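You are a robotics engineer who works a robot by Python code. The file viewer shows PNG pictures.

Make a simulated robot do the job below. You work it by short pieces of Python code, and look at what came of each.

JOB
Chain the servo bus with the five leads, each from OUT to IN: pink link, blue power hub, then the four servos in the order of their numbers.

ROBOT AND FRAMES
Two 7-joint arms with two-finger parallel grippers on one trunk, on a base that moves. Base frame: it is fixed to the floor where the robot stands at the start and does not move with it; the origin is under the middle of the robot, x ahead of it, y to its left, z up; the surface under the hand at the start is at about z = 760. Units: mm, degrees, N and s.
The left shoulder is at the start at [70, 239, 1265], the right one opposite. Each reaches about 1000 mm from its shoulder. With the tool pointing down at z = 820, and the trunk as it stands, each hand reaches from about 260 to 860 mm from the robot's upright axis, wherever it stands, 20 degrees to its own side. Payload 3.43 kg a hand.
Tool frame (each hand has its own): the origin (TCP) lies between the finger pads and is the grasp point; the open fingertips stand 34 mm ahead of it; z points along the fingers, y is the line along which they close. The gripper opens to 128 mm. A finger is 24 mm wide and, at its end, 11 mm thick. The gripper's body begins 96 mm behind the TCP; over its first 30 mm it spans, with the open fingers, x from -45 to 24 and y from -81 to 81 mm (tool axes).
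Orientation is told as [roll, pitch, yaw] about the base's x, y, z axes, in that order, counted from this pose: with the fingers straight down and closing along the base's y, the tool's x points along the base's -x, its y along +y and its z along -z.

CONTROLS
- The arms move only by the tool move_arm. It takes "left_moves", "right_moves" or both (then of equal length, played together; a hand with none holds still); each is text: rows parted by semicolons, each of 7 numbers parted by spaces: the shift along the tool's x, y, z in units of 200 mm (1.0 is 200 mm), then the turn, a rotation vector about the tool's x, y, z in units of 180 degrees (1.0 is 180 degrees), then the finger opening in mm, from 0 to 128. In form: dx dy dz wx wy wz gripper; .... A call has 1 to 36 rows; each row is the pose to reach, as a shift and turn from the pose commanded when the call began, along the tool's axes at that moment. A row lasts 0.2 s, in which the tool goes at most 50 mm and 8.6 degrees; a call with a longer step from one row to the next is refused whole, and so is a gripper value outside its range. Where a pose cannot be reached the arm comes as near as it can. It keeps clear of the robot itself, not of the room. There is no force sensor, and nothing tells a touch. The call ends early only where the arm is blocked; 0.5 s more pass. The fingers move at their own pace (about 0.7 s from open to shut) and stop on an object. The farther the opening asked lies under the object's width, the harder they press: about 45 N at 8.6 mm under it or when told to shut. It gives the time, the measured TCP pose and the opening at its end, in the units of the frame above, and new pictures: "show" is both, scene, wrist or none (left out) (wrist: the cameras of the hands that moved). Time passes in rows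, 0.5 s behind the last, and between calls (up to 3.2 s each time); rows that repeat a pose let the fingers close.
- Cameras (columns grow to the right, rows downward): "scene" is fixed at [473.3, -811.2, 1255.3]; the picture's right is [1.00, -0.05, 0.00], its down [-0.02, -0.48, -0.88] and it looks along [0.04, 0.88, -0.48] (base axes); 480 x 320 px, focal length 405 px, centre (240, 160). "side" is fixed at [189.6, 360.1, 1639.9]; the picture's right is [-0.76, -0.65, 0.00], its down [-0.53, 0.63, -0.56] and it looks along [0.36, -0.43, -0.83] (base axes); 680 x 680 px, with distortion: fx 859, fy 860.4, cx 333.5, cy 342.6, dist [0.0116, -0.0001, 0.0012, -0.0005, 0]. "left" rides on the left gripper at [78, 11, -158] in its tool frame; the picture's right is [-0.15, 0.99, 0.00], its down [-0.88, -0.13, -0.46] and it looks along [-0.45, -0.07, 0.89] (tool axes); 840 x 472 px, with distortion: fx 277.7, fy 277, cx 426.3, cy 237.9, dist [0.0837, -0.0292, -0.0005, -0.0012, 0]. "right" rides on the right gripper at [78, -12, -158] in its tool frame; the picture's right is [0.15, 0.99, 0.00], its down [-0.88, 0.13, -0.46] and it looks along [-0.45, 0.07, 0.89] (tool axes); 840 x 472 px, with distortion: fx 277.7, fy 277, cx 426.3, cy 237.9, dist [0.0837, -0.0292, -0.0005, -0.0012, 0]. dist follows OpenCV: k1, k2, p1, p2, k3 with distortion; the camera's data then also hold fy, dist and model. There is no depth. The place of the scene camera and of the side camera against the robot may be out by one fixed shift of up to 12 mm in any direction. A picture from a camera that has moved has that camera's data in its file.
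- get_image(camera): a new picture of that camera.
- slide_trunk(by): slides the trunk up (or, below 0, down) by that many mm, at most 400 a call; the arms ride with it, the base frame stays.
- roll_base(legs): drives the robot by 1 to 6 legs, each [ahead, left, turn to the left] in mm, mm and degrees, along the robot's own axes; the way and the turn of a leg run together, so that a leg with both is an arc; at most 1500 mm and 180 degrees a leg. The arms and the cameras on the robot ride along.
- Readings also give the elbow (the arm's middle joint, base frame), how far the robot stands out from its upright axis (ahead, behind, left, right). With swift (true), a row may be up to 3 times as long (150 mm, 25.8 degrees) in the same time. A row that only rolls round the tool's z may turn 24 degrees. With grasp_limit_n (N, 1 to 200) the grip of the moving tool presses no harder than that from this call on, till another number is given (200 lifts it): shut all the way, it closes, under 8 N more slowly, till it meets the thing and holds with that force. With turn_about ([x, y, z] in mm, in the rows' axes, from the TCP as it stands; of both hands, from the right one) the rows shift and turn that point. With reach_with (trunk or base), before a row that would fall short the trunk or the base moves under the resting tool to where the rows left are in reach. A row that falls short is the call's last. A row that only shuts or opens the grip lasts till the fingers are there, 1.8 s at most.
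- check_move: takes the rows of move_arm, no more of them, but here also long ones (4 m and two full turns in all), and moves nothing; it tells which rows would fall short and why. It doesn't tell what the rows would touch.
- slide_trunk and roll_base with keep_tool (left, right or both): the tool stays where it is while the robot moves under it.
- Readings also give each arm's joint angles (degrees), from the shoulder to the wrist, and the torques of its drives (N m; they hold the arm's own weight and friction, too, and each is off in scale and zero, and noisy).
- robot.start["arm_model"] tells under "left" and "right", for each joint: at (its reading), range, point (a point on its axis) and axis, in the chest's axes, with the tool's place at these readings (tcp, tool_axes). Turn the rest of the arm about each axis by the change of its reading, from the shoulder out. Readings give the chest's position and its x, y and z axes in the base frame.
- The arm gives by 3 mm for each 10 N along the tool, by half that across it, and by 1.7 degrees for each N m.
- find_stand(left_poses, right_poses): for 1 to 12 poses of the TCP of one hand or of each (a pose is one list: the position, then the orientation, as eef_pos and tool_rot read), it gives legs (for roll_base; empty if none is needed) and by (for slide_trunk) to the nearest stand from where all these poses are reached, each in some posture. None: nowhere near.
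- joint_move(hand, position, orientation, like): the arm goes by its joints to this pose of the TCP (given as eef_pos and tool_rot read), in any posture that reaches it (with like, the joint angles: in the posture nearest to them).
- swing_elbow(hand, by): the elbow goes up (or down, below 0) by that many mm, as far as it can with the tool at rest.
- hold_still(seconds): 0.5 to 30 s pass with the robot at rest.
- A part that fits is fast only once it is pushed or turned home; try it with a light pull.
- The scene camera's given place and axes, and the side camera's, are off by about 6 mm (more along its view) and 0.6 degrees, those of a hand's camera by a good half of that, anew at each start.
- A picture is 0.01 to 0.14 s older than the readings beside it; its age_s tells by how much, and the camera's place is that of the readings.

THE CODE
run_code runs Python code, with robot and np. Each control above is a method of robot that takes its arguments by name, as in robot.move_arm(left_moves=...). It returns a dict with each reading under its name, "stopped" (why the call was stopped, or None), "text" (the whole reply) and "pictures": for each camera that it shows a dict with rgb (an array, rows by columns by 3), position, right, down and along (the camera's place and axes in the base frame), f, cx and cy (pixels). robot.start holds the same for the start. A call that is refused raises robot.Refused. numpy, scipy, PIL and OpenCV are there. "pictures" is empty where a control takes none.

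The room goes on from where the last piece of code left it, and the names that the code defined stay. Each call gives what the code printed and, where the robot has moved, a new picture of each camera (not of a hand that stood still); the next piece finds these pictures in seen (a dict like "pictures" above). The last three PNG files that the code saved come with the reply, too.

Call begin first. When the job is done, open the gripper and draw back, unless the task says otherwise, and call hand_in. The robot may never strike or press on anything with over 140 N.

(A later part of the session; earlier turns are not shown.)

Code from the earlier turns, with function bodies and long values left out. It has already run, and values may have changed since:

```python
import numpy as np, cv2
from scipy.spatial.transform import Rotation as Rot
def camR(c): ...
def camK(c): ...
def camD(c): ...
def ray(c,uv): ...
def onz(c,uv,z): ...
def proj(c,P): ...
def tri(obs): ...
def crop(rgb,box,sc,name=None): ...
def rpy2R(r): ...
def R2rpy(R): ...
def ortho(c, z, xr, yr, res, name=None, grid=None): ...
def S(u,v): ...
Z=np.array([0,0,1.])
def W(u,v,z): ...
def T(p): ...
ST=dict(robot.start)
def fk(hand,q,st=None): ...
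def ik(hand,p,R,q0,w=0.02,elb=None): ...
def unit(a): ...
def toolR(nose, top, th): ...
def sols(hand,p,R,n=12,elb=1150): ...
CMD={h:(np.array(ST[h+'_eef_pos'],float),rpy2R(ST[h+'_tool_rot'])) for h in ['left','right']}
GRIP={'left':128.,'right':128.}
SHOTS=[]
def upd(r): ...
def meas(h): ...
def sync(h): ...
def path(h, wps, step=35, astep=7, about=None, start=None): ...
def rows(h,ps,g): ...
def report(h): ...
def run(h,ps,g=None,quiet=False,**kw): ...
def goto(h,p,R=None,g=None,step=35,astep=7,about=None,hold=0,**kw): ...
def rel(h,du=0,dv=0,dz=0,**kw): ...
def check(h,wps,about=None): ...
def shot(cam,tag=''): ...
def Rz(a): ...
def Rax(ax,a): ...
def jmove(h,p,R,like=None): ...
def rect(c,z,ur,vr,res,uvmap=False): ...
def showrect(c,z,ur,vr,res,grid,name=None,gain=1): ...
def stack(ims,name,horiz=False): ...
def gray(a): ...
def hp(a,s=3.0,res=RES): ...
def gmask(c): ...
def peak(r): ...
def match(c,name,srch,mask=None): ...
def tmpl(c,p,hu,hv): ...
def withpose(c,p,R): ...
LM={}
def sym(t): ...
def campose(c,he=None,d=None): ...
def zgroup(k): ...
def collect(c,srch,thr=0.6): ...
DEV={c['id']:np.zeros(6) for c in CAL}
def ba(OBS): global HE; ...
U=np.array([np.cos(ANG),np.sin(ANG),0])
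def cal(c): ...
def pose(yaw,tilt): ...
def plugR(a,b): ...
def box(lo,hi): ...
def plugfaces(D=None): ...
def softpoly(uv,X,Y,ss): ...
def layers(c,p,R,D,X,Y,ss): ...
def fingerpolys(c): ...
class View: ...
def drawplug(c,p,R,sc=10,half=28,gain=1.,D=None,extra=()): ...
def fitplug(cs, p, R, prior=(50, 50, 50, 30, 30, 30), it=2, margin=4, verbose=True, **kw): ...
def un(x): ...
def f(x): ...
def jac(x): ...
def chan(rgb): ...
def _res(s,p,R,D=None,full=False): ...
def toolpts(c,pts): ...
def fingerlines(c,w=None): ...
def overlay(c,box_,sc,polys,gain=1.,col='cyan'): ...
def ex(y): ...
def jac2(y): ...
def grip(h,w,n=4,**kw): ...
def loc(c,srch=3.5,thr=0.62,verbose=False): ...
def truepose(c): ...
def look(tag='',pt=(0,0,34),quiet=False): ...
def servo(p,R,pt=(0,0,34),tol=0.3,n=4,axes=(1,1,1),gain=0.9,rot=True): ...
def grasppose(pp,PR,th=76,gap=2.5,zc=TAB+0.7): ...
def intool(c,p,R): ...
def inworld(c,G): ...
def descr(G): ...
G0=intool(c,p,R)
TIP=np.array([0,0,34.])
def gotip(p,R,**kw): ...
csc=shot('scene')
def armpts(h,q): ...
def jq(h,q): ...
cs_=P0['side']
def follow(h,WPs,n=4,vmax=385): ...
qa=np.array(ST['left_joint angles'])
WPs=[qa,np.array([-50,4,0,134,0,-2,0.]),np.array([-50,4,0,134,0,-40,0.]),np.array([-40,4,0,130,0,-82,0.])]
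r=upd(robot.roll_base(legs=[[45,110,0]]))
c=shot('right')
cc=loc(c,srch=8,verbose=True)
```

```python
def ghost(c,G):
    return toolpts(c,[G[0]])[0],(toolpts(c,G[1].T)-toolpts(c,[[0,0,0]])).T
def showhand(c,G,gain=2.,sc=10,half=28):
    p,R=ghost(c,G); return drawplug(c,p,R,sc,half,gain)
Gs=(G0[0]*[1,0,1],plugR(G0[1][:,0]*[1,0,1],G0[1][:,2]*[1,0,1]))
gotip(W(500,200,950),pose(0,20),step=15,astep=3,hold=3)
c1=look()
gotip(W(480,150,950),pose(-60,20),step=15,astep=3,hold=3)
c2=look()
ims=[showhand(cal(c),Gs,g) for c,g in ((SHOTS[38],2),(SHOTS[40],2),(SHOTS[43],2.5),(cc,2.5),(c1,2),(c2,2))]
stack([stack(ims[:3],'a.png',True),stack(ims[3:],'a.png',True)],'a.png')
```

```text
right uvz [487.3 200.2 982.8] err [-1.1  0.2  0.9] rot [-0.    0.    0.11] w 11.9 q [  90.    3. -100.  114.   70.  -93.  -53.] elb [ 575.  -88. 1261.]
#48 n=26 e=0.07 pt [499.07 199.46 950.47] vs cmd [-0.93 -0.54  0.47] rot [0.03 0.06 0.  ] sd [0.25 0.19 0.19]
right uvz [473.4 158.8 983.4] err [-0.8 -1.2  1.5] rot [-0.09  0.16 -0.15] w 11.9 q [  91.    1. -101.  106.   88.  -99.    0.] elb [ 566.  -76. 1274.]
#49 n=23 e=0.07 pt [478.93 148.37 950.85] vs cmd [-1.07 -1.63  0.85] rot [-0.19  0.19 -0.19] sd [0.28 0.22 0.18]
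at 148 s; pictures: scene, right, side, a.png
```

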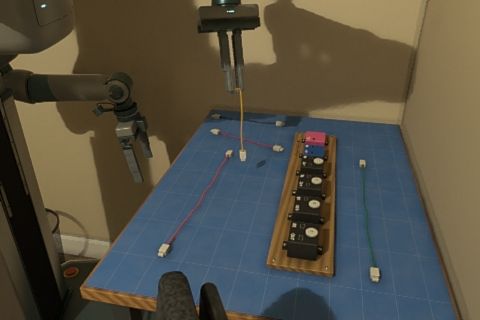

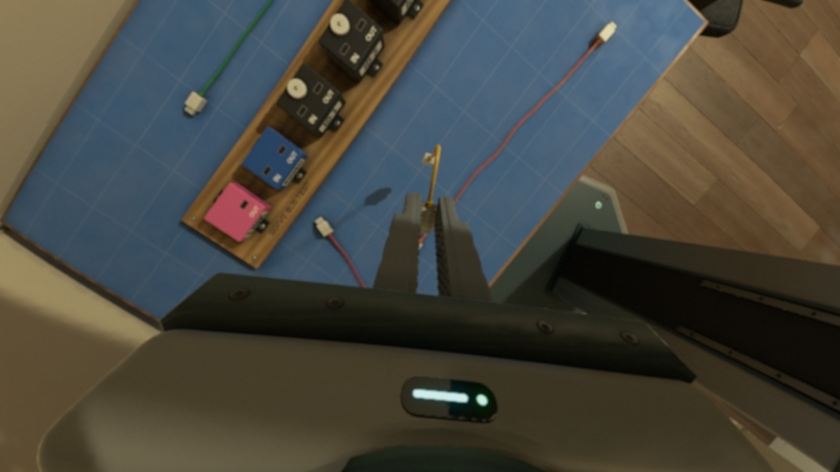

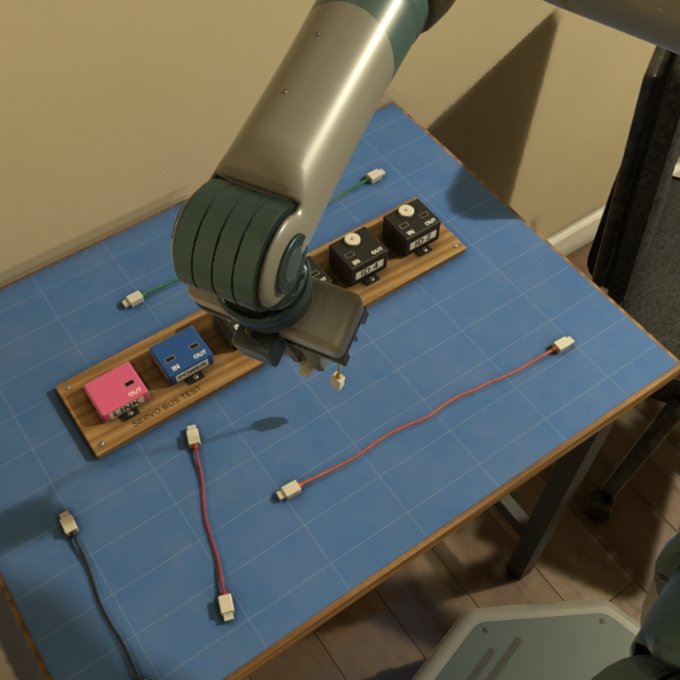

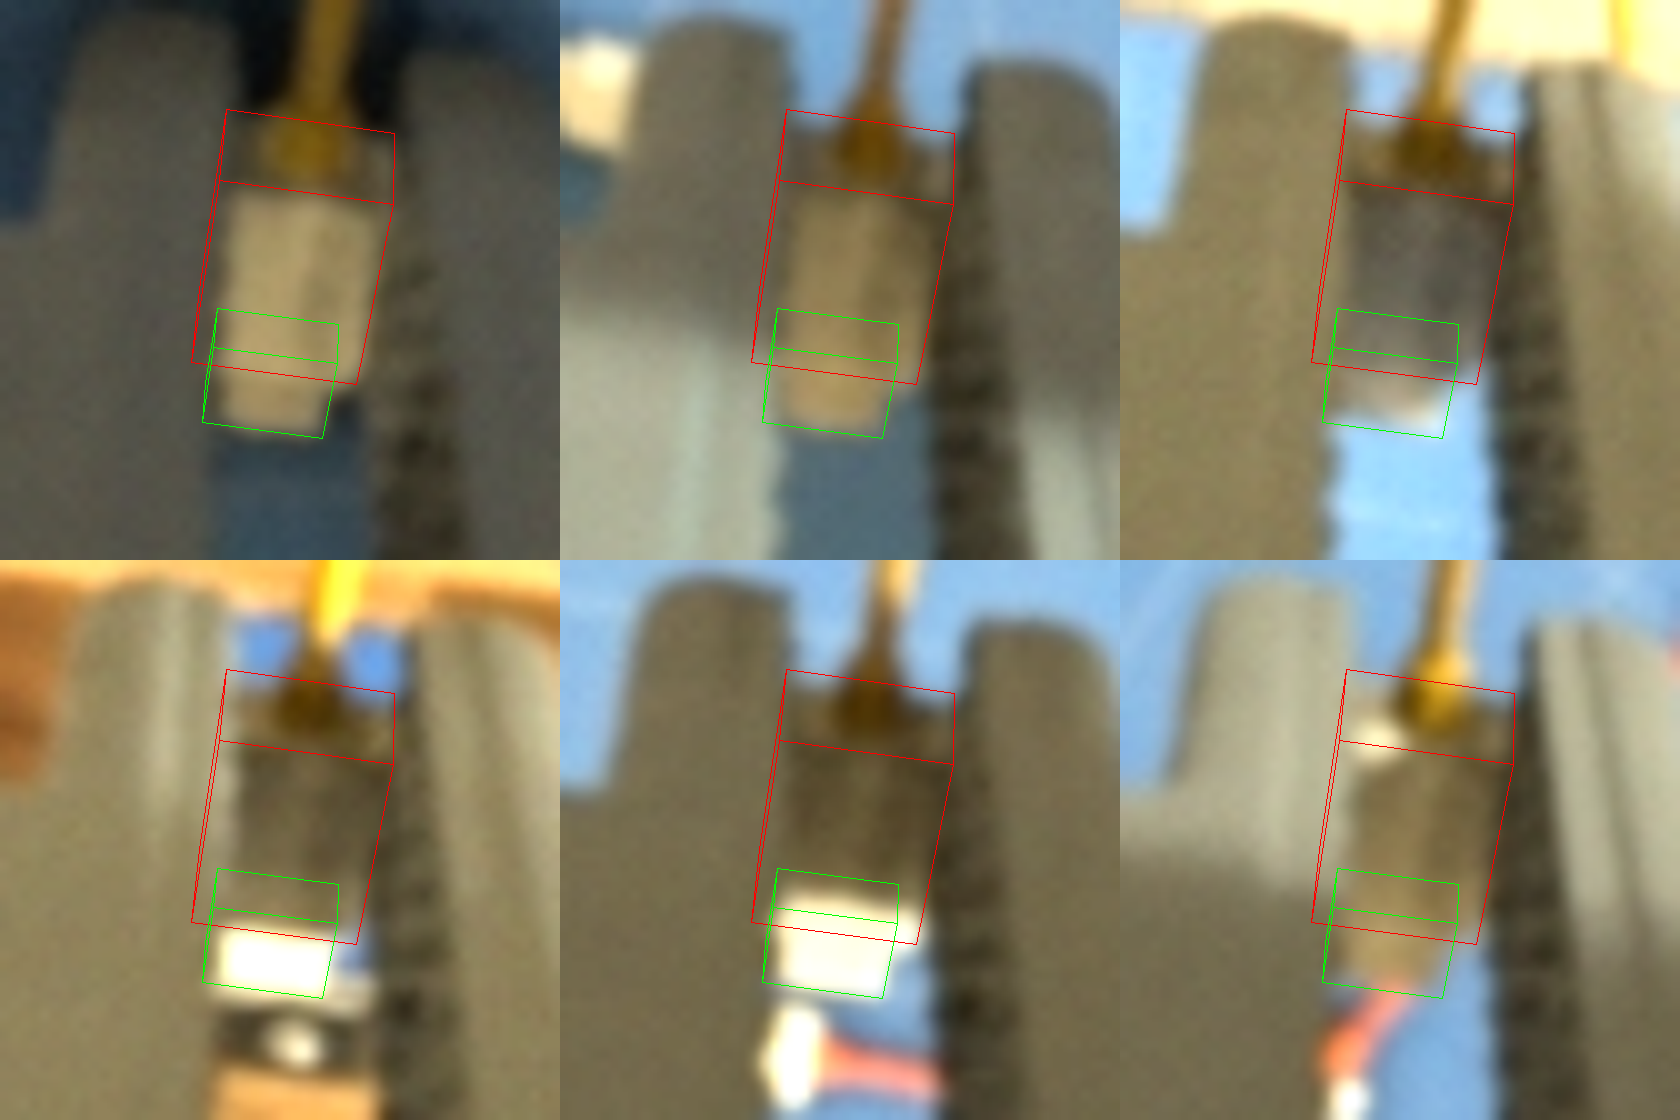

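```python
G=Gs
def ipose(tilt,roll=0,yaw=0): return Rz(yaw)@Rax(U,roll)@pose(0,tilt)
gotip(W(540,220,950),pose(0,30),step=15,astep=3)
gotip(W(570,280,945),ipose(65,-25),step=15,astep=3)
try: upd(robot.swing_elbow(hand='right',by=-60))
except robot.Refused as e: print(e)
gotip(W(570,285,945),ipose(85,-25),step=15,astep=2.5)
gotip(W(570,285,945),ipose(103,-15),step=15,astep=2.5,hold=8)
cs_=shot('side'); csc=shot('scene')
crop(cs_['rgb'],(40,260,300,520),4,'a.png'); crop(csc['rgb'],(180,20,380,200),5,'b.png')
```

```text
right uvz [521.2 217.7 981.4] err [-1.8 -2.3  2. ] rot [ 0.   -0.   -0.29] w 11.9 q [  97.   -2. -110.  111.   65.  -88.  -48.] elb [ 560.  -55. 1305.]
right uvz [537.8 286.6 959.9] err [-1.3  0.5  1.9] rot [0.07 0.1  0.  ] w 11.9 q [  86.  -24. -122.   89.   45. -115.  -65.] elb [ 476.   78. 1224.]
right uvz [540.5 283.3 958.2] err [ 4.3 -3.  10.5] rot [-0.02 15.99 -6.97] w 11.9 q [  86.  -24. -124.   89.   44. -115.  -64.] elb [ 478.   79. 1224.]
STOPPED None time_s: 159.3
left_eef_pos: [222.4, 264.0, 651.6]
left_tool_rot: [3.0, -7.9, -3.4]
left_gripper_width: 128.2
left_joint angles: [-40.6, 0.9, 1.9, 130.0, -0.6, -81.2, -3.6]
left_joint torques: [-8.23, 1.29, 1.2, 5.57, 0.1, -0.08, -0.15]
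left_elbow: [-150.7, 244.8, 920.8]
right_eef_pos: [596.3, 135.7, 956.0]
right_tool_rot: [51.5, 59.4, -147.2]
right_gripper_width: 11.9
right_joint angles: [85.4, -23.7, -125.3, 89.8, 41.4, -115.0, -62.0]
right_joint torques: [25.78, 0.03, 7.66, 0.23, -0.46, -0.47, 0.48]
right_elbow: [481.3, -43.8, 1218.4]
right hand out of reach, approached as far as the arm can
right uvz [542.3 282.7 956. ] err [ 5.4 -0.3 18.4] rot [ -8.31  31.36 -10.7 ] w 11.9 q [  85.  -24. -125.   90.   41. -115.  -62.] elb [ 477.   80. 1218.]
Traceback (most recent call last):
  File "code36", line 9, in <module>
    gotip(W(570,285,945),ipose(103,-15),step=15,astep=2.5,hold=8)
    ~~~~~^^^^^^^^^^^^^^^^^^^^^^^^^^^^^^^^^^^^^^^^^^^^^^^^^^^^^^^^
  File "code23", line 3, in gotip
    def gotip(p,R,**kw): return goto('right',np.array(p)-R@TIP,R,about=TIP,**kw)
                                ~~~~^^^^^^^^^^^^^^^^^^^^^^^^^^^^^^^^^^^^^^^^^^^^
RuntimeError: stopped
at 159 s; pictures: scene, right, side
```

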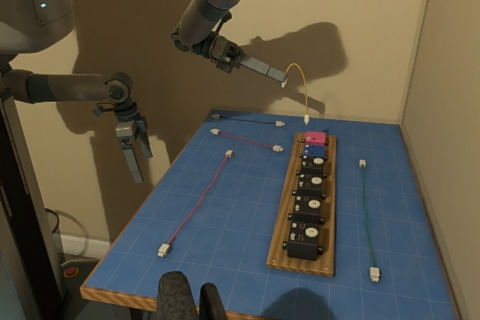

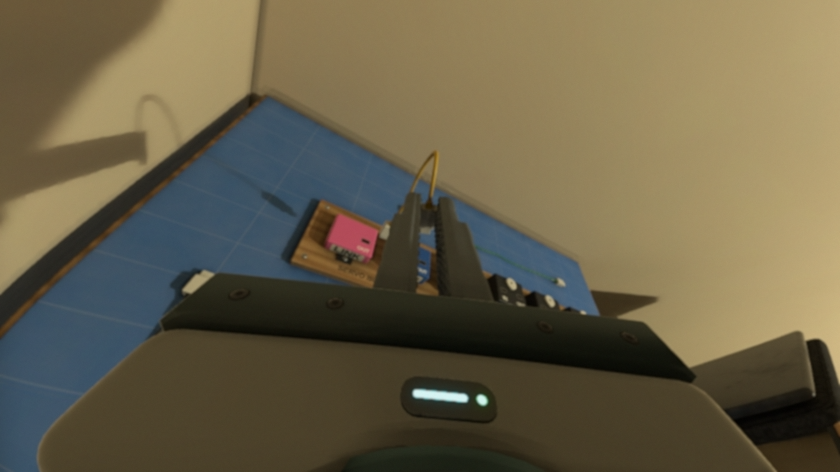

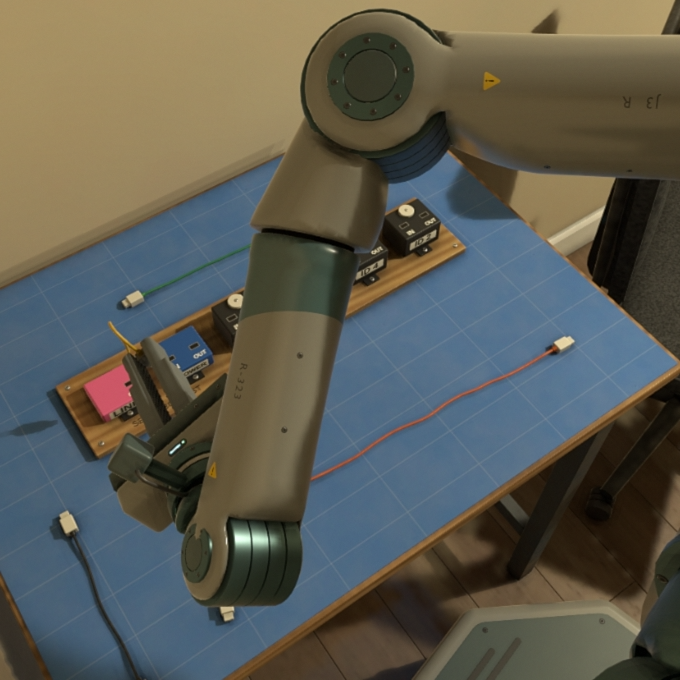

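```python
def run(h,ps,g=None,quiet=False,tol=12,**kw):
    if g is None: g=GRIP[h]
    gs=list(g) if np.ndim(g) else [g]*len(ps)
    for i in range(0,len(ps),36):
        ch=ps[i:i+36]
        r=upd(robot.move_arm(**{h+'_moves':rows(h,ch,gs[i:i+36])},**kw))
        GRIP[h]=gs[i:i+36][-1]; CMD[h]=ch[-1]
        e=np.linalg.norm(meas(h)[0]-CMD[h][0]); er=np.degrees(Rot.from_matrix(meas(h)[1]@CMD[h][1].T).magnitude())
        last=r['text'].strip().split('\n')[-1]
        if r['stopped'] or e>tol or er>4 or 'out of reach' in r['text']:
            print('STOPPED',r['stopped'],last); report(h); sync(h); raise RuntimeError('stopped')
    if not quiet: report(h)
    return r
def elbow(by):
    r=upd(robot.swing_elbow(hand='right',by=by)); print(r['text'].strip().split('\n')[-1][:150]); report('right')
gotip(W(600,260,950),ipose(50,0,15),step=15,astep=3)
r=upd(robot.slide_trunk(by=-120,keep_tool='right')); print(r['text']); sync('left')
elbow(-120)
```

```text
right uvz [575.  252.8 972.2] err [ 0.2 -0.4  0.3] rot [0.12 0.03 0.47] w 11.9 q [  90.   -1. -114.  111.   36.  -92.  -59.] elb [ 565.  -60. 1255.]
time_s: 164.7
left_eef_pos: [223.2, 265.0, 531.9]
left_tool_rot: [3.0, -7.9, -3.4]
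left_gripper_width: 128.2
left_joint angles: [-40.6, 1.0, 1.9, 130.1, -0.6, -81.4, -3.6]
left_joint torques: [-8.6, 2.04, 0.74, 6.3, 0.15, -0.17, -0.05]
left_elbow: [-150.2, 246.0, 804.0]
right_eef_pos: [620.7, 98.7, 972.5]
right_tool_rot: [-0.1, 49.9, -179.5]
right_gripper_width: 11.9
right_joint angles: [100.3, 1.0, -103.5, 114.6, 48.1, -94.8, -64.0]
right_joint torques: [26.76, 2.39, 9.69, 0.84, -0.6, 0.13, 0.48]
right_elbow: [526.5, -217.5, 1217.8]
trunk travel left (down, up): [-625.0, 315.0]
robot x, y, heading: [32.1, 2.4, -0.1]
stands out: [620.0, 299.0, 346.0, 304.0]
chest position: [37.0, -0.7, 1147.9]
chest axes: [[1.0, -0.0028, -0.0019], [0.0028, 1.0, -0.0007], [0.002, 0.0007, 1.0]]
chest axes: [[1.0, -0.0028, -0.0019], [0.0028, 1.0, -0.0008], [0.0019, 0.0008, 1.0]]
right uvz [575.3 253.1 972.4] err [ 0.4 -0.1  0.5] rot [0.   0.   0.31] w 11.9 q [  83.    3.  -87.  115.   35. -109.  -81.] elb [ 571.  -86. 1096.]
at 166 s; pictures: scene, right, left, side
```

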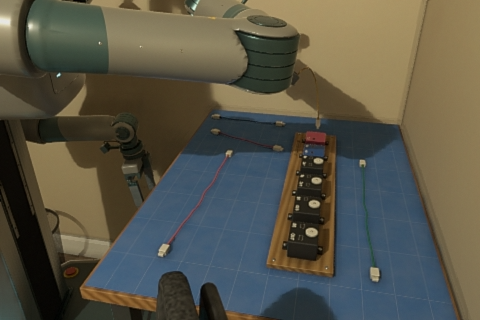

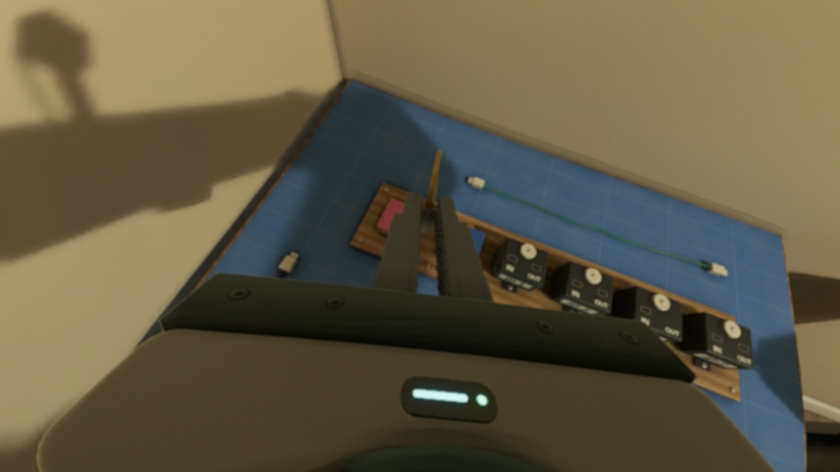

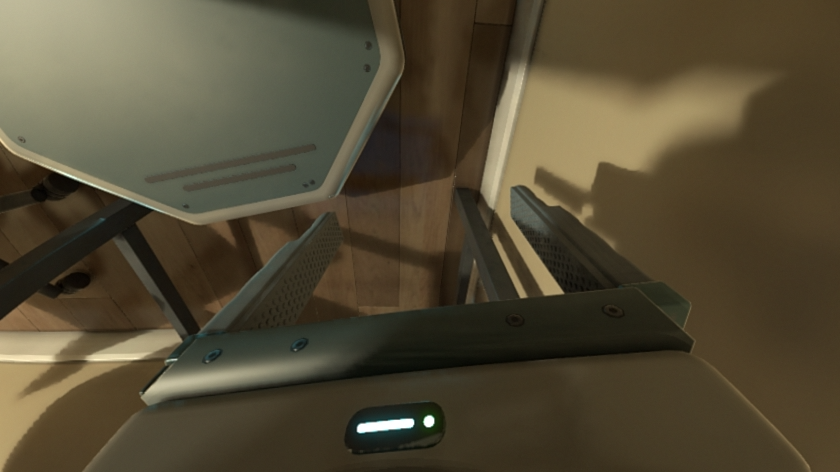

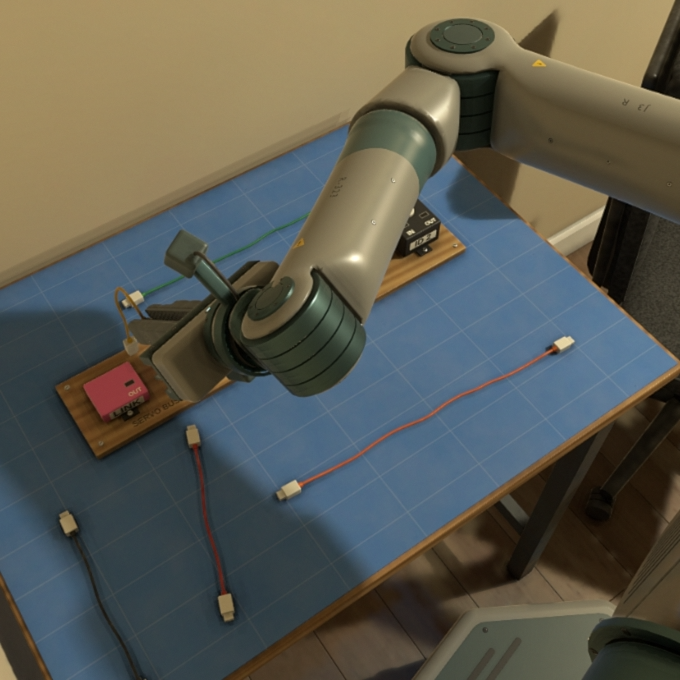

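```python
def scan(tip,R,trunks=(1150,1265,1350),elbs=(900,950,1000,1050,1100,1150),du=0,dv=0,q0=(60,20,-100,100,0,-90,-60.)):
    save=ST['chest position']
    for tz in trunks:
        ST['chest position']=list(np.array([save[0],save[1],tz])+W(du,dv,0)); out=[]
        for e in elbs:
            q,er=ik('right',tip-R@TIP,R,np.array(q0,float),w=0.001,elb=e); el=T(fk('right',q)[2][3])
            if er<0.5 and abs(el[2]-e)<10: out.append('z%d v%d:[%d %d %d %d %d %d]'%(el[2],el[1],*q[1:]))
        print('  ',tz,' '.join(out))
    ST['chest position']=save
for v,z in [(284,801),(146,819),(29,819),(-141,819)]:
    print(v); scan(W(654,v,z),pose(0,76))
print('lay'); scan(W(590,285,920),ipose(100,-15,20))
```

```text
284
   1150 z900 v-44:[-6 -93 84 -20 -106 -83] z950 v-27:[-7 -104 84 -7 -108 -72] z999 v-5:[-10 -114 84 5 -108 -60] z1049 v23:[-14 -124 84 18 -106 -49] z1099 v60:[-20 -135 84 32 -101 -38]
   1265 z900 v-43:[-12 -64 67 -57 -78 -92] z950 v-43:[-8 -89 67 -33 -92 -78] z1000 v-22:[-10 -106 67 -15 -97 -66] z1049 v8:[-14 -122 67 1 -99 -54] z1099 v49:[-20 -137 67 19 -96 -42]
   1350 z1000 v-17:[-15 -73 47 -54 -75 -74] z1050 v0:[-15 -107 47 -20 -86 -60] z1099 v39:[-21 -134 47 7 -87 -46]
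146
   1150 z900 v-172:[11 -95 109 -22 -113 -84]
   1265 z900 v-191:[9 -77 94 -44 -91 -91] z950 v-181:[10 -93 94 -32 -101 -79] z1000 v-156:[8 -107 94 -19 -106 -67] z1049 v-120:[4 -120 94 -6 -109 -55] z1099 v-74:[-1 -132 94 6 -109 -41] z1149 v-16:[-9 -145 94 21 -106 -27]
   1350 z950 v-175:[5 -66 80 -57 -76 -87] z1000 v-171:[8 -91 80 -38 -91 -73] z1050 v-141:[5 -110 80 -22 -98 -60] z1099 v-96:[0 -127 80 -6 -102 -46] z1149 v-35:[-8 -144 80 11 -101 -31]
29
   1150 z900 v-292:[27 -94 123 -26 -111 -85]
   1265 z900 v-307:[24 -72 108 -46 -87 -92] z950 v-300:[26 -90 108 -37 -98 -80] z1000 v-274:[24 -107 108 -27 -105 -68] z1049 v-233:[19 -122 108 -15 -110 -55] z1099 v-176:[12 -136 108 -2 -113 -39]
   1350 z950 v-286:[18 -61 94 -56 -72 -87] z1000 v-288:[23 -87 94 -43 -89 -74] z1050 v-258:[21 -109 94 -30 -99 -61] z1099 v-205:[15 -127 94 -15 -105 -46] z1149 v-129:[5 -145 94 2 -107 -28]
-141
   1150 z900 v-478:[51 -71 135 -34 -90 -91] z950 v-470:[53 -92 135 -31 -98 -80] z999 v-446:[51 -113 135 -27 -104 -69] z1049 v-404:[44 -132 135 -21 -110 -55] z1094 v-347:[36 -146 135 -13 -114 -41]
   1265 z900 v-424:[34 -36 118 -48 -61 -100] z950 v-459:[44 -60 118 -46 -75 -86] z1000 v-458:[48 -85 118 -42 -87 -74] z1050 v-429:[46 -111 118 -35 -97 -61] z1099 v-369:[38 -135 118 -25 -106 -46]
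   1350 z950 v-360:[21 -24 104 -61 -42 -96] z1000 v-430:[38 -55 104 -55 -65 -79] z1050 v-434:[43 -85 104 -47 -81 -66] z1100 v-395:[40 -116 104 -36 -95 -52] z1149 v-303:[28 -145 104 -19 -106 -31]
lay
   1150 z900 v-119:[4 -100 107 -46 -98 -105] z950 v-96:[2 -109 107 -39 -105 -97] z1000 v-67:[-1 -118 107 -30 -111 -88]
   1265 z900 v-153:[4 -84 91 -68 -75 -103] z950 v-133:[4 -100 91 -57 -89 -96] z1000 v-101:[1 -113 91 -46 -99 -88] z1050 v-61:[-3 -125 92 -34 -107 -78] z1099 v-13:[-10 -137 92 -20 -113 -66]
   1350 z950 v-143:[0 -73 76 -85 -63 -91] z1000 v-127:[2 -98 76 -65 -83 -86] z1050 v-89:[-1 -117 76 -49 -95 -78] z1099 v-39:[-8 -133 76 -32 -105 -67] z1140 v9:[-15 -146 76 -15 -110 -55]
at 166 s; pictures: none, as the robot has not moved
```

```python
gotip(W(610,280,935),ipose(60,0,25),step=15,astep=3)
r=upd(robot.slide_trunk(by=130,keep_tool='right')); sync('left'); report('right')
elbow(float(1010-ST['right_elbow'][2]))
gotip(W(590,285,930),ipose(76,-25,20),step=15,astep=2.5)
gotip(W(585,285,925),ipose(102,-15,20),step=15,astep=2,hold=10)
cs_=shot('side'); csc=shot('scene')
crop(cs_['rgb'],(20,260,280,520),4,'a.png'); crop(csc['rgb'],(180,20,380,200),5,'b.png')
```

```text
right uvz [583.3 267.8 952. ] err [-0.   0.3  0. ] rot [0.05 0.02 0.  ] w 11.9 q [ 85.   5. -97. 118.  23. -99. -80.] elb [ 578. -103. 1106.]
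right uvz [584.9 267.5 951.2] err [ 1.6 -0.  -0.8] rot [ 0.01  0.22 -0.01] w 11.9 q [  74.    5. -108.  110.   10.  -92.  -75.] elb [ 563. -107. 1149.]
chest axes: [[1.0, -0.0027, -0.0016], [0.0027, 1.0, -0.0006], [0.0016, 0.0006, 1.0]]
right uvz [582.4 268.3 951. ] err [-0.9  0.8 -1. ] rot [0.05 0.13 0.29] w 11.9 q [  52.    7.  -84.  110.   -6.  -94. -103.] elb [ 495. -138. 1017.]
right uvz [557.7 277.6 936.7] err [-0.1  0.7 -0.8] rot [0.67 0.15 0.46] w 11.9 q [  54.   -1. -101.  101.  -24. -106. -110.] elb [ 485.  -83. 1018.]
right uvz [554.1 272.3 916.9] err [-0.3  0.4 -1.3] rot [0.04 0.   0.23] w 11.9 q [  51.    2. -113.   91.  -51.  -99.  -88.] elb [ 473. -109.  997.]
at 179 s; pictures: scene, right, left, side, a.png, b.png
```

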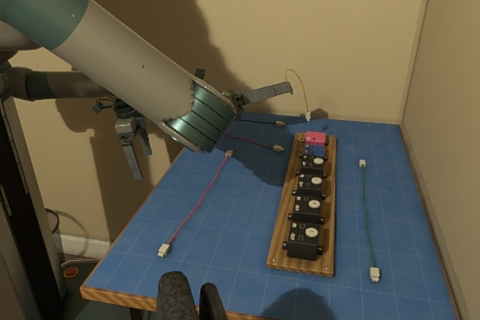

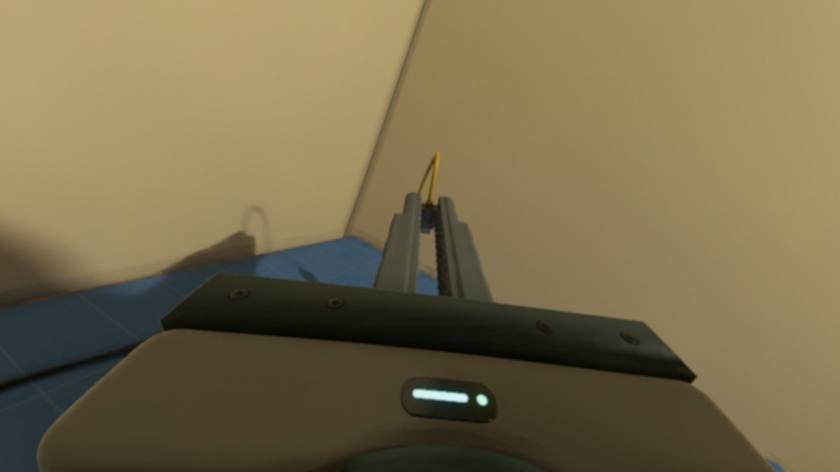

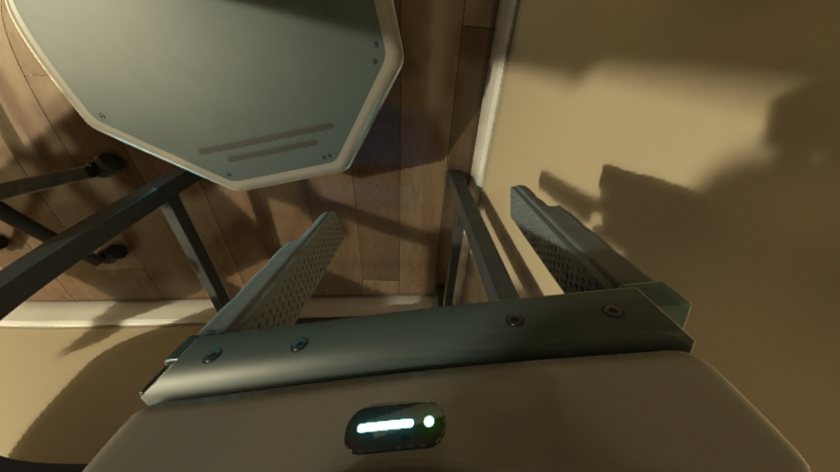

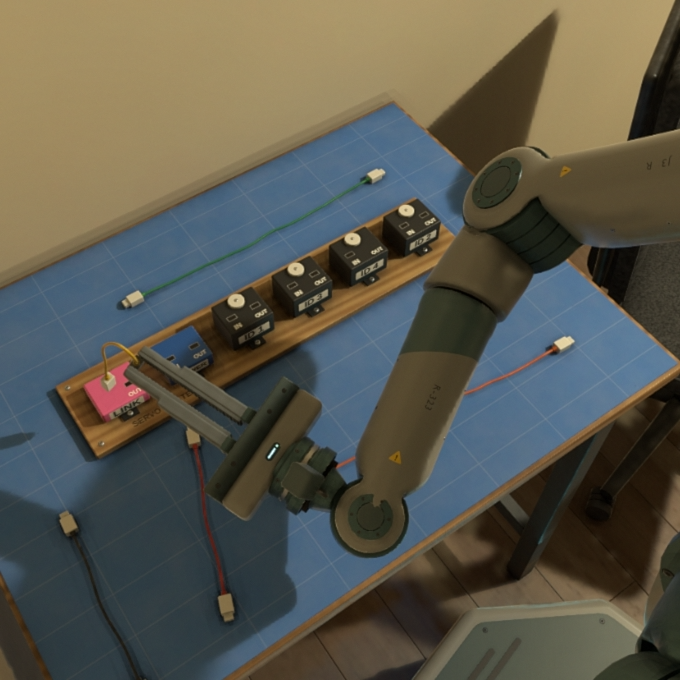

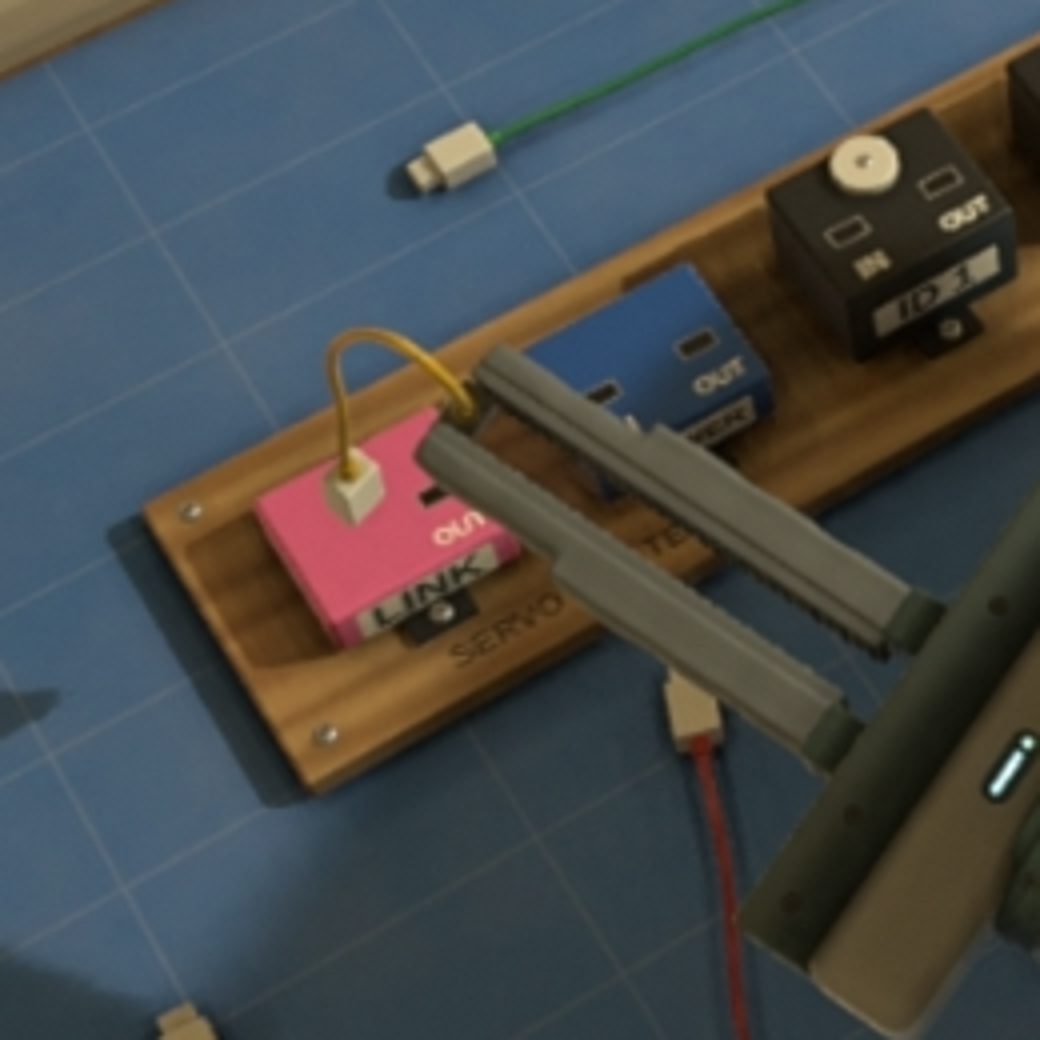

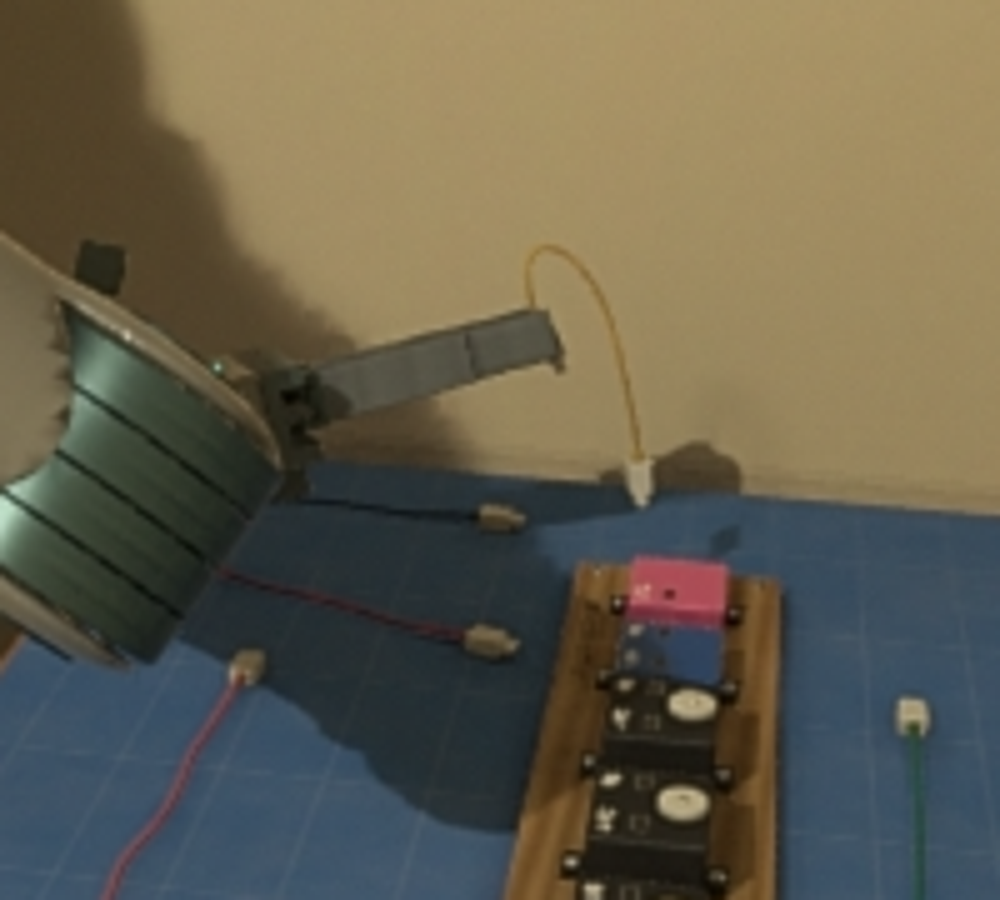

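```python
gotip(W(590,260,935),ipose(60,0,15),step=15,astep=3)
gotip(W(450,160,915),ipose(35,0,0),step=15,astep=3,hold=8)
c=look(); cs_=shot('side'); csc=shot('scene')
crop(csc['rgb'],(160,40,360,220),5,'b.png')
```

```text
right uvz [560.9 253.2 951.9] err [-0.7  0.8 -0.1] rot [ 0.27 -0.03  0.25] w 11.9 q [  50.    3.  -85.  111.  -10. -106.  -98.] elb [ 479. -114. 1002.]
right uvz [431.2 161.5 943.1] err [0.7 1.5 0.2] rot [ 0.41 -0.    0.2 ] w 11.9 q [  90.   -7. -116.  126.   57. -100.  -28.] elb [ 551.  -24. 1263.]
#52 n=26 e=0.09 pt [450.76 160.38 914.6 ] vs cmd [ 0.76  0.38 -0.4 ] rot [0.4  0.06 0.13] sd [0.2  0.23 0.2 ]
at 189 s; pictures: scene, right, side, b.png
```

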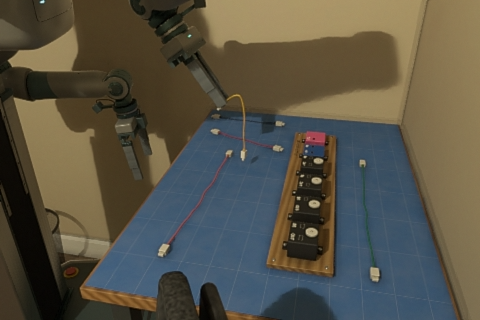

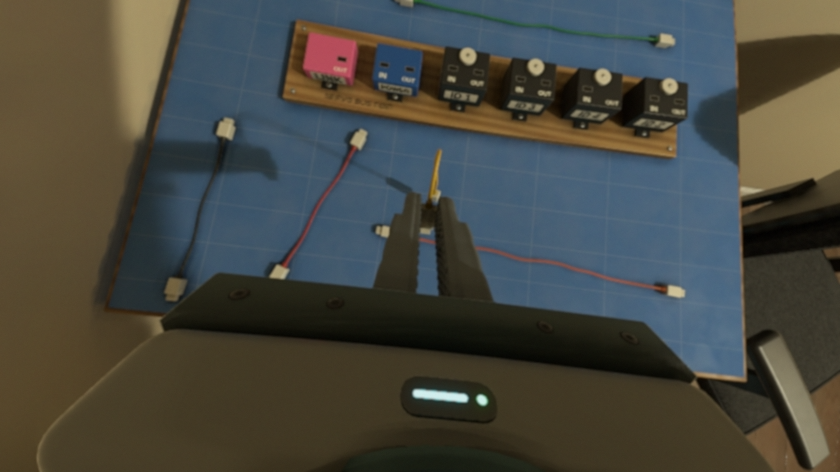

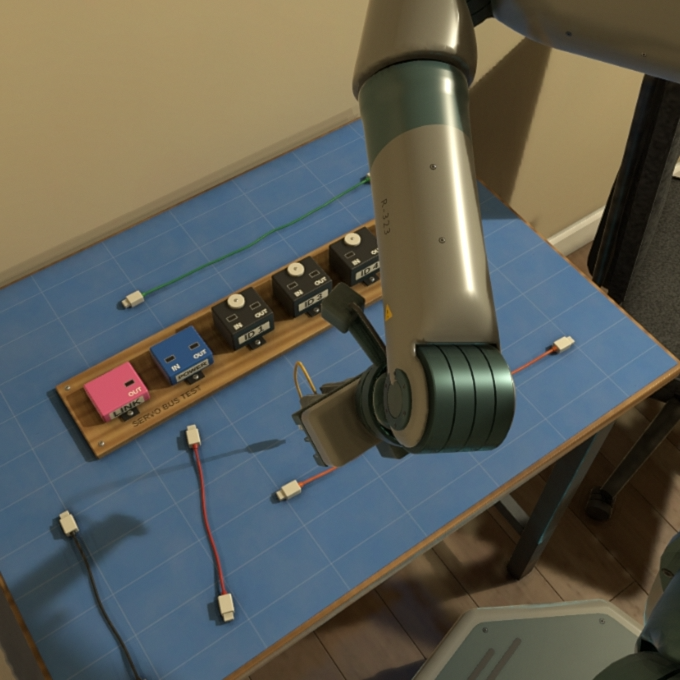

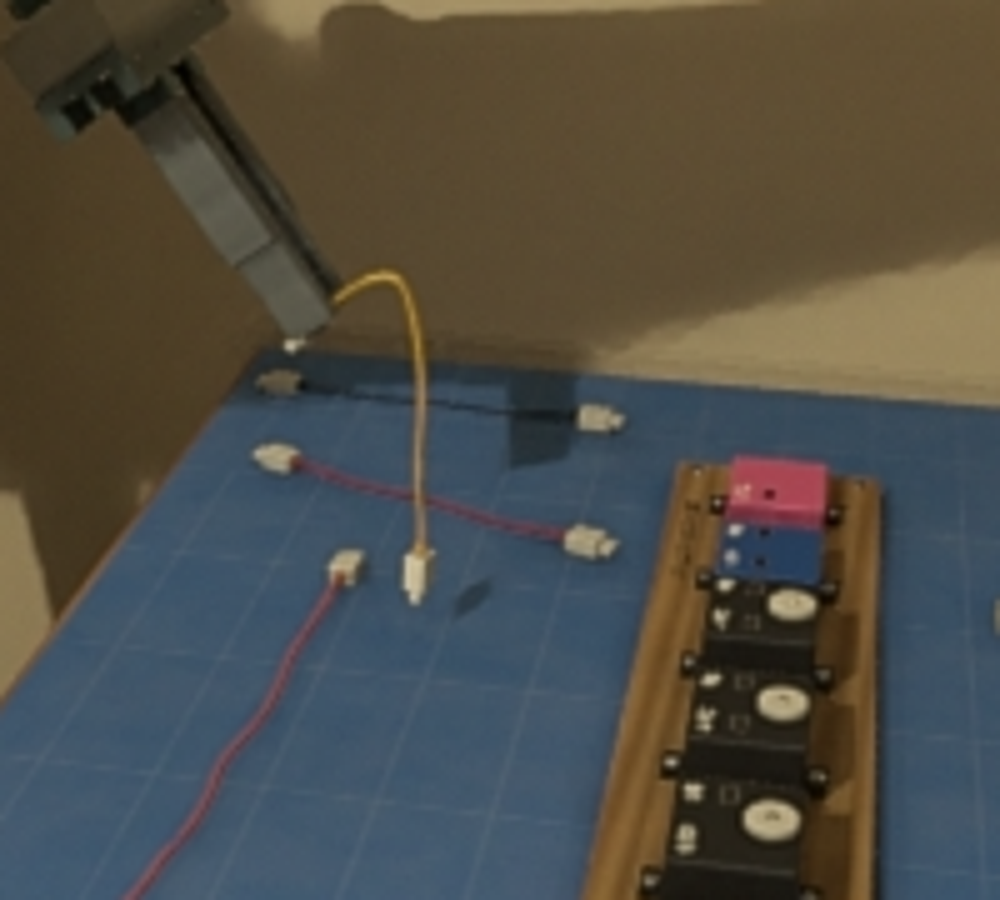

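```python
gotip(W(520,130,935),pose(-60,10),step=20,astep=4)
gotip(W(530,130,930),pose(-125,0),step=20,astep=4,hold=5)
csc0=shot('scene')
gotip(W(545,150,890),pose(-125,0),step=8)
gotip(W(580,205,835),pose(-125,0),step=8)
gotip(W(600,235,825),pose(-125,0),step=8,hold=2)
c=look(); cs_=shot('side'); csc=shot('scene')
stack([crop(x['rgb'],(180,60,360,220),4) for x in (csc0,csc)],'b.png',True)
crop(c['rgb'],(320,0,540,240),4,'a.png')
```

```text
right uvz [518.9 135.1 968.2] err [ 1.8  0.  -0.3] rot [ 0.14 -0.04  0.23] w 11.9 q [ 86.  12. -97. 108.  82. -94.  -9.] elb [ 584. -155. 1238.]
right uvz [530.6 131.3 965.1] err [0.6 1.3 1.1] rot [0.28 0.05 0.21] w 11.9 q [ 80.  19. -89. 109.  80. -90.  50.] elb [ 584. -205. 1202.]
right uvz [545.6 149.8 923.1] err [ 0.6 -0.2 -0.9] rot [0.2  0.11 0.21] w 11.9 q [ 77.  16. -91. 102.  76. -88.  46.] elb [ 578. -188. 1178.]
right uvz [580.3 205.2 869.5] err [0.3 0.2 0.5] rot [0.2  0.11 0.21] w 11.9 q [ 74.   8. -93.  86.  74. -83.  38.] elb [ 567. -131. 1154.]
right uvz [600.4 235.8 858.4] err [ 0.4  0.8 -0.6] rot [0.2  0.11 0.21] w 11.9 q [ 73.   4. -93.  76.  74. -82.  33.] elb [ 557.  -98. 1148.]
#56 n=15 e=0.07 pt [600.12 236.07 823.6 ] vs cmd [ 0.12  1.07 -1.4 ] rot [0.39 0.11 0.28] sd [0.06 0.07 0.08]
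at 204 s; pictures: scene, right, side, b.png, a.png
```

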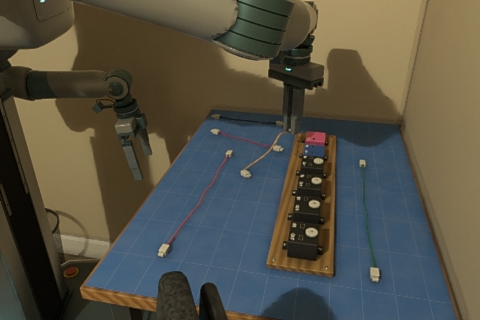

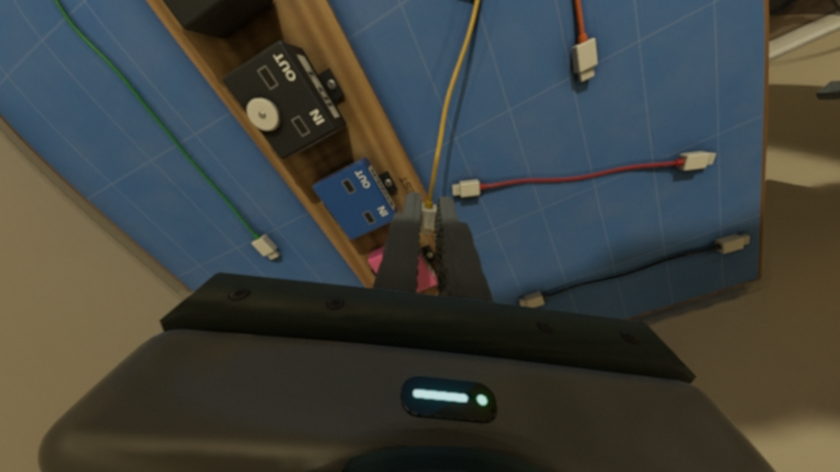

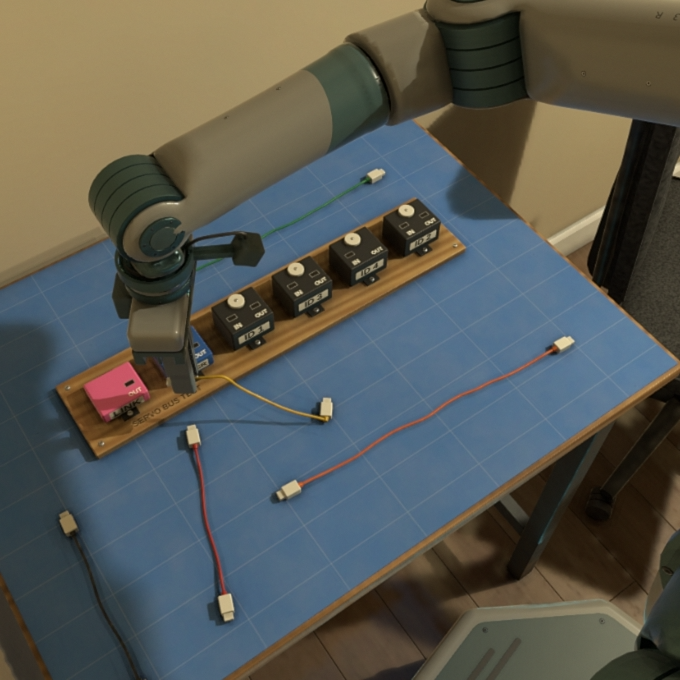

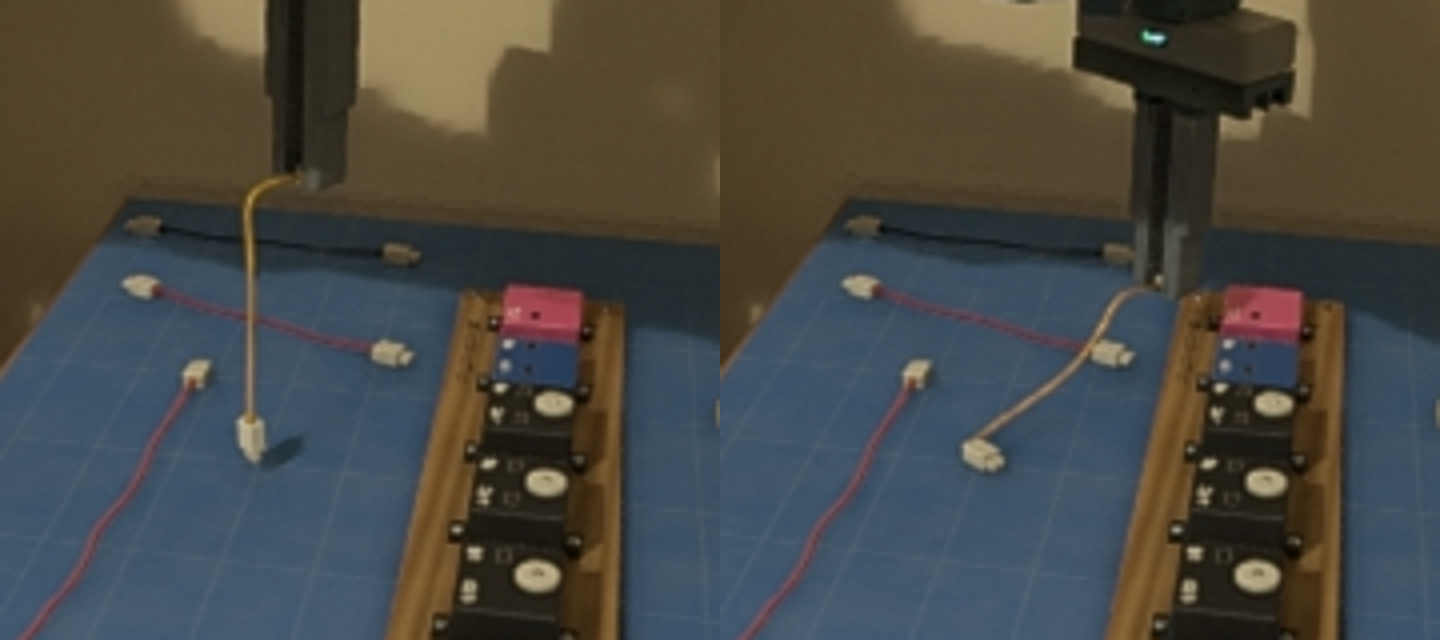

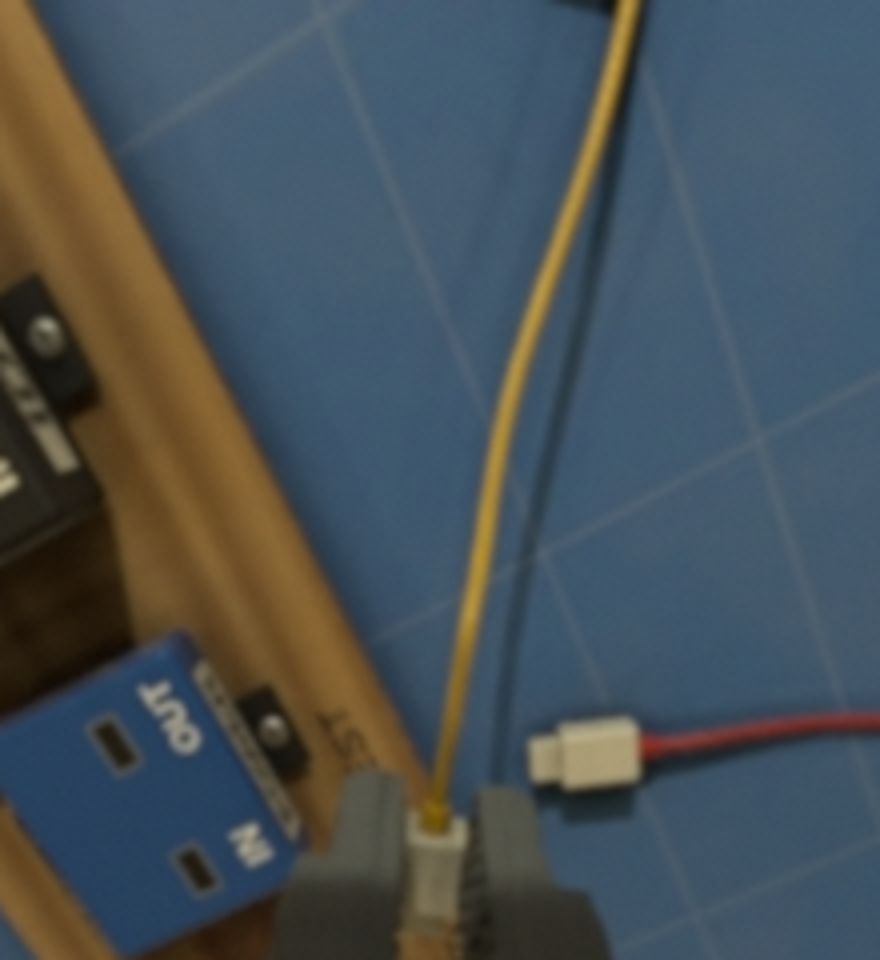

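```python
gotip(W(615,255,845),pose(-60,10),step=15,astep=4)
gotip(W(635,270,845),pose(0,35),step=15,astep=4)
elbow(float(1030-ST['right_elbow'][2]))
SOCK={k:LM[k]['p'].copy() for k in LM if k[0]!='g' and k[-1]!='T' and k[:3]!='txt'}
for k in SOCK: SOCK[k][0]=656.27
RS=plugR(-Z,-U)
def inspose(sock,G,h):
    R=RS@G[1].T; return W(*SOCK[sock])+Z*h-R@G[0],R
p,R=inspose('Lout',G,30)
goto('right',p,R,about=TIP,step=12,astep=3,hold=3)
c=look(pt=G[0]); cs_=shot('side'); csc=shot('scene')
crop(csc['rgb'],(180,60,360,220),5,'b.png')
crop(c['rgb'],(320,130,560,300),5,'a.png')
```

```text
right uvz [612.6 261.4 877.7] err [ 0.6  1.3 -0.8] rot [ 0.14 -0.04  0.13] w 11.9 q [  79.   -6. -100.   66.   78.  -86.  -32.] elb [ 542.  -32. 1189.]
right uvz [615.2 271.8 873.5] err [-0.3  1.8  0.6] rot [0.08 0.2  0.17] w 11.9 q [  86.   -7. -119.   86.   54.  -77.  -58.] elb [ 543.  -20. 1230.]
chest axes: [[1.0, -0.0028, -0.0017], [0.0028, 1.0, -0.0009], [0.0017, 0.0009, 1.0]]
right uvz [615.2 271.5 874. ] err [-0.3  1.5  1.1] rot [ 0.    0.2  -0.09] w 11.9 q [  54.   -3.  -77.   86.   17. -101.  -91.] elb [ 486.  -65. 1032.]
right uvz [625.1 286.7 841.2] err [0.4 2.6 0.8] rot [0.26 0.01 0.28] w 11.9 q [  50.   -9. -101.   72.  -20.  -99.  -72.] elb [ 441.  -34. 1004.]
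#59 n=14 e=0.13 pt [656.37 286.07 818.05] vs cmd [ 0.1   2.03 -0.09] rot [0.33 0.08 0.16] sd [0.11 0.08 0.11]
at 217 s; pictures: scene, right, side, b.png, a.png
```

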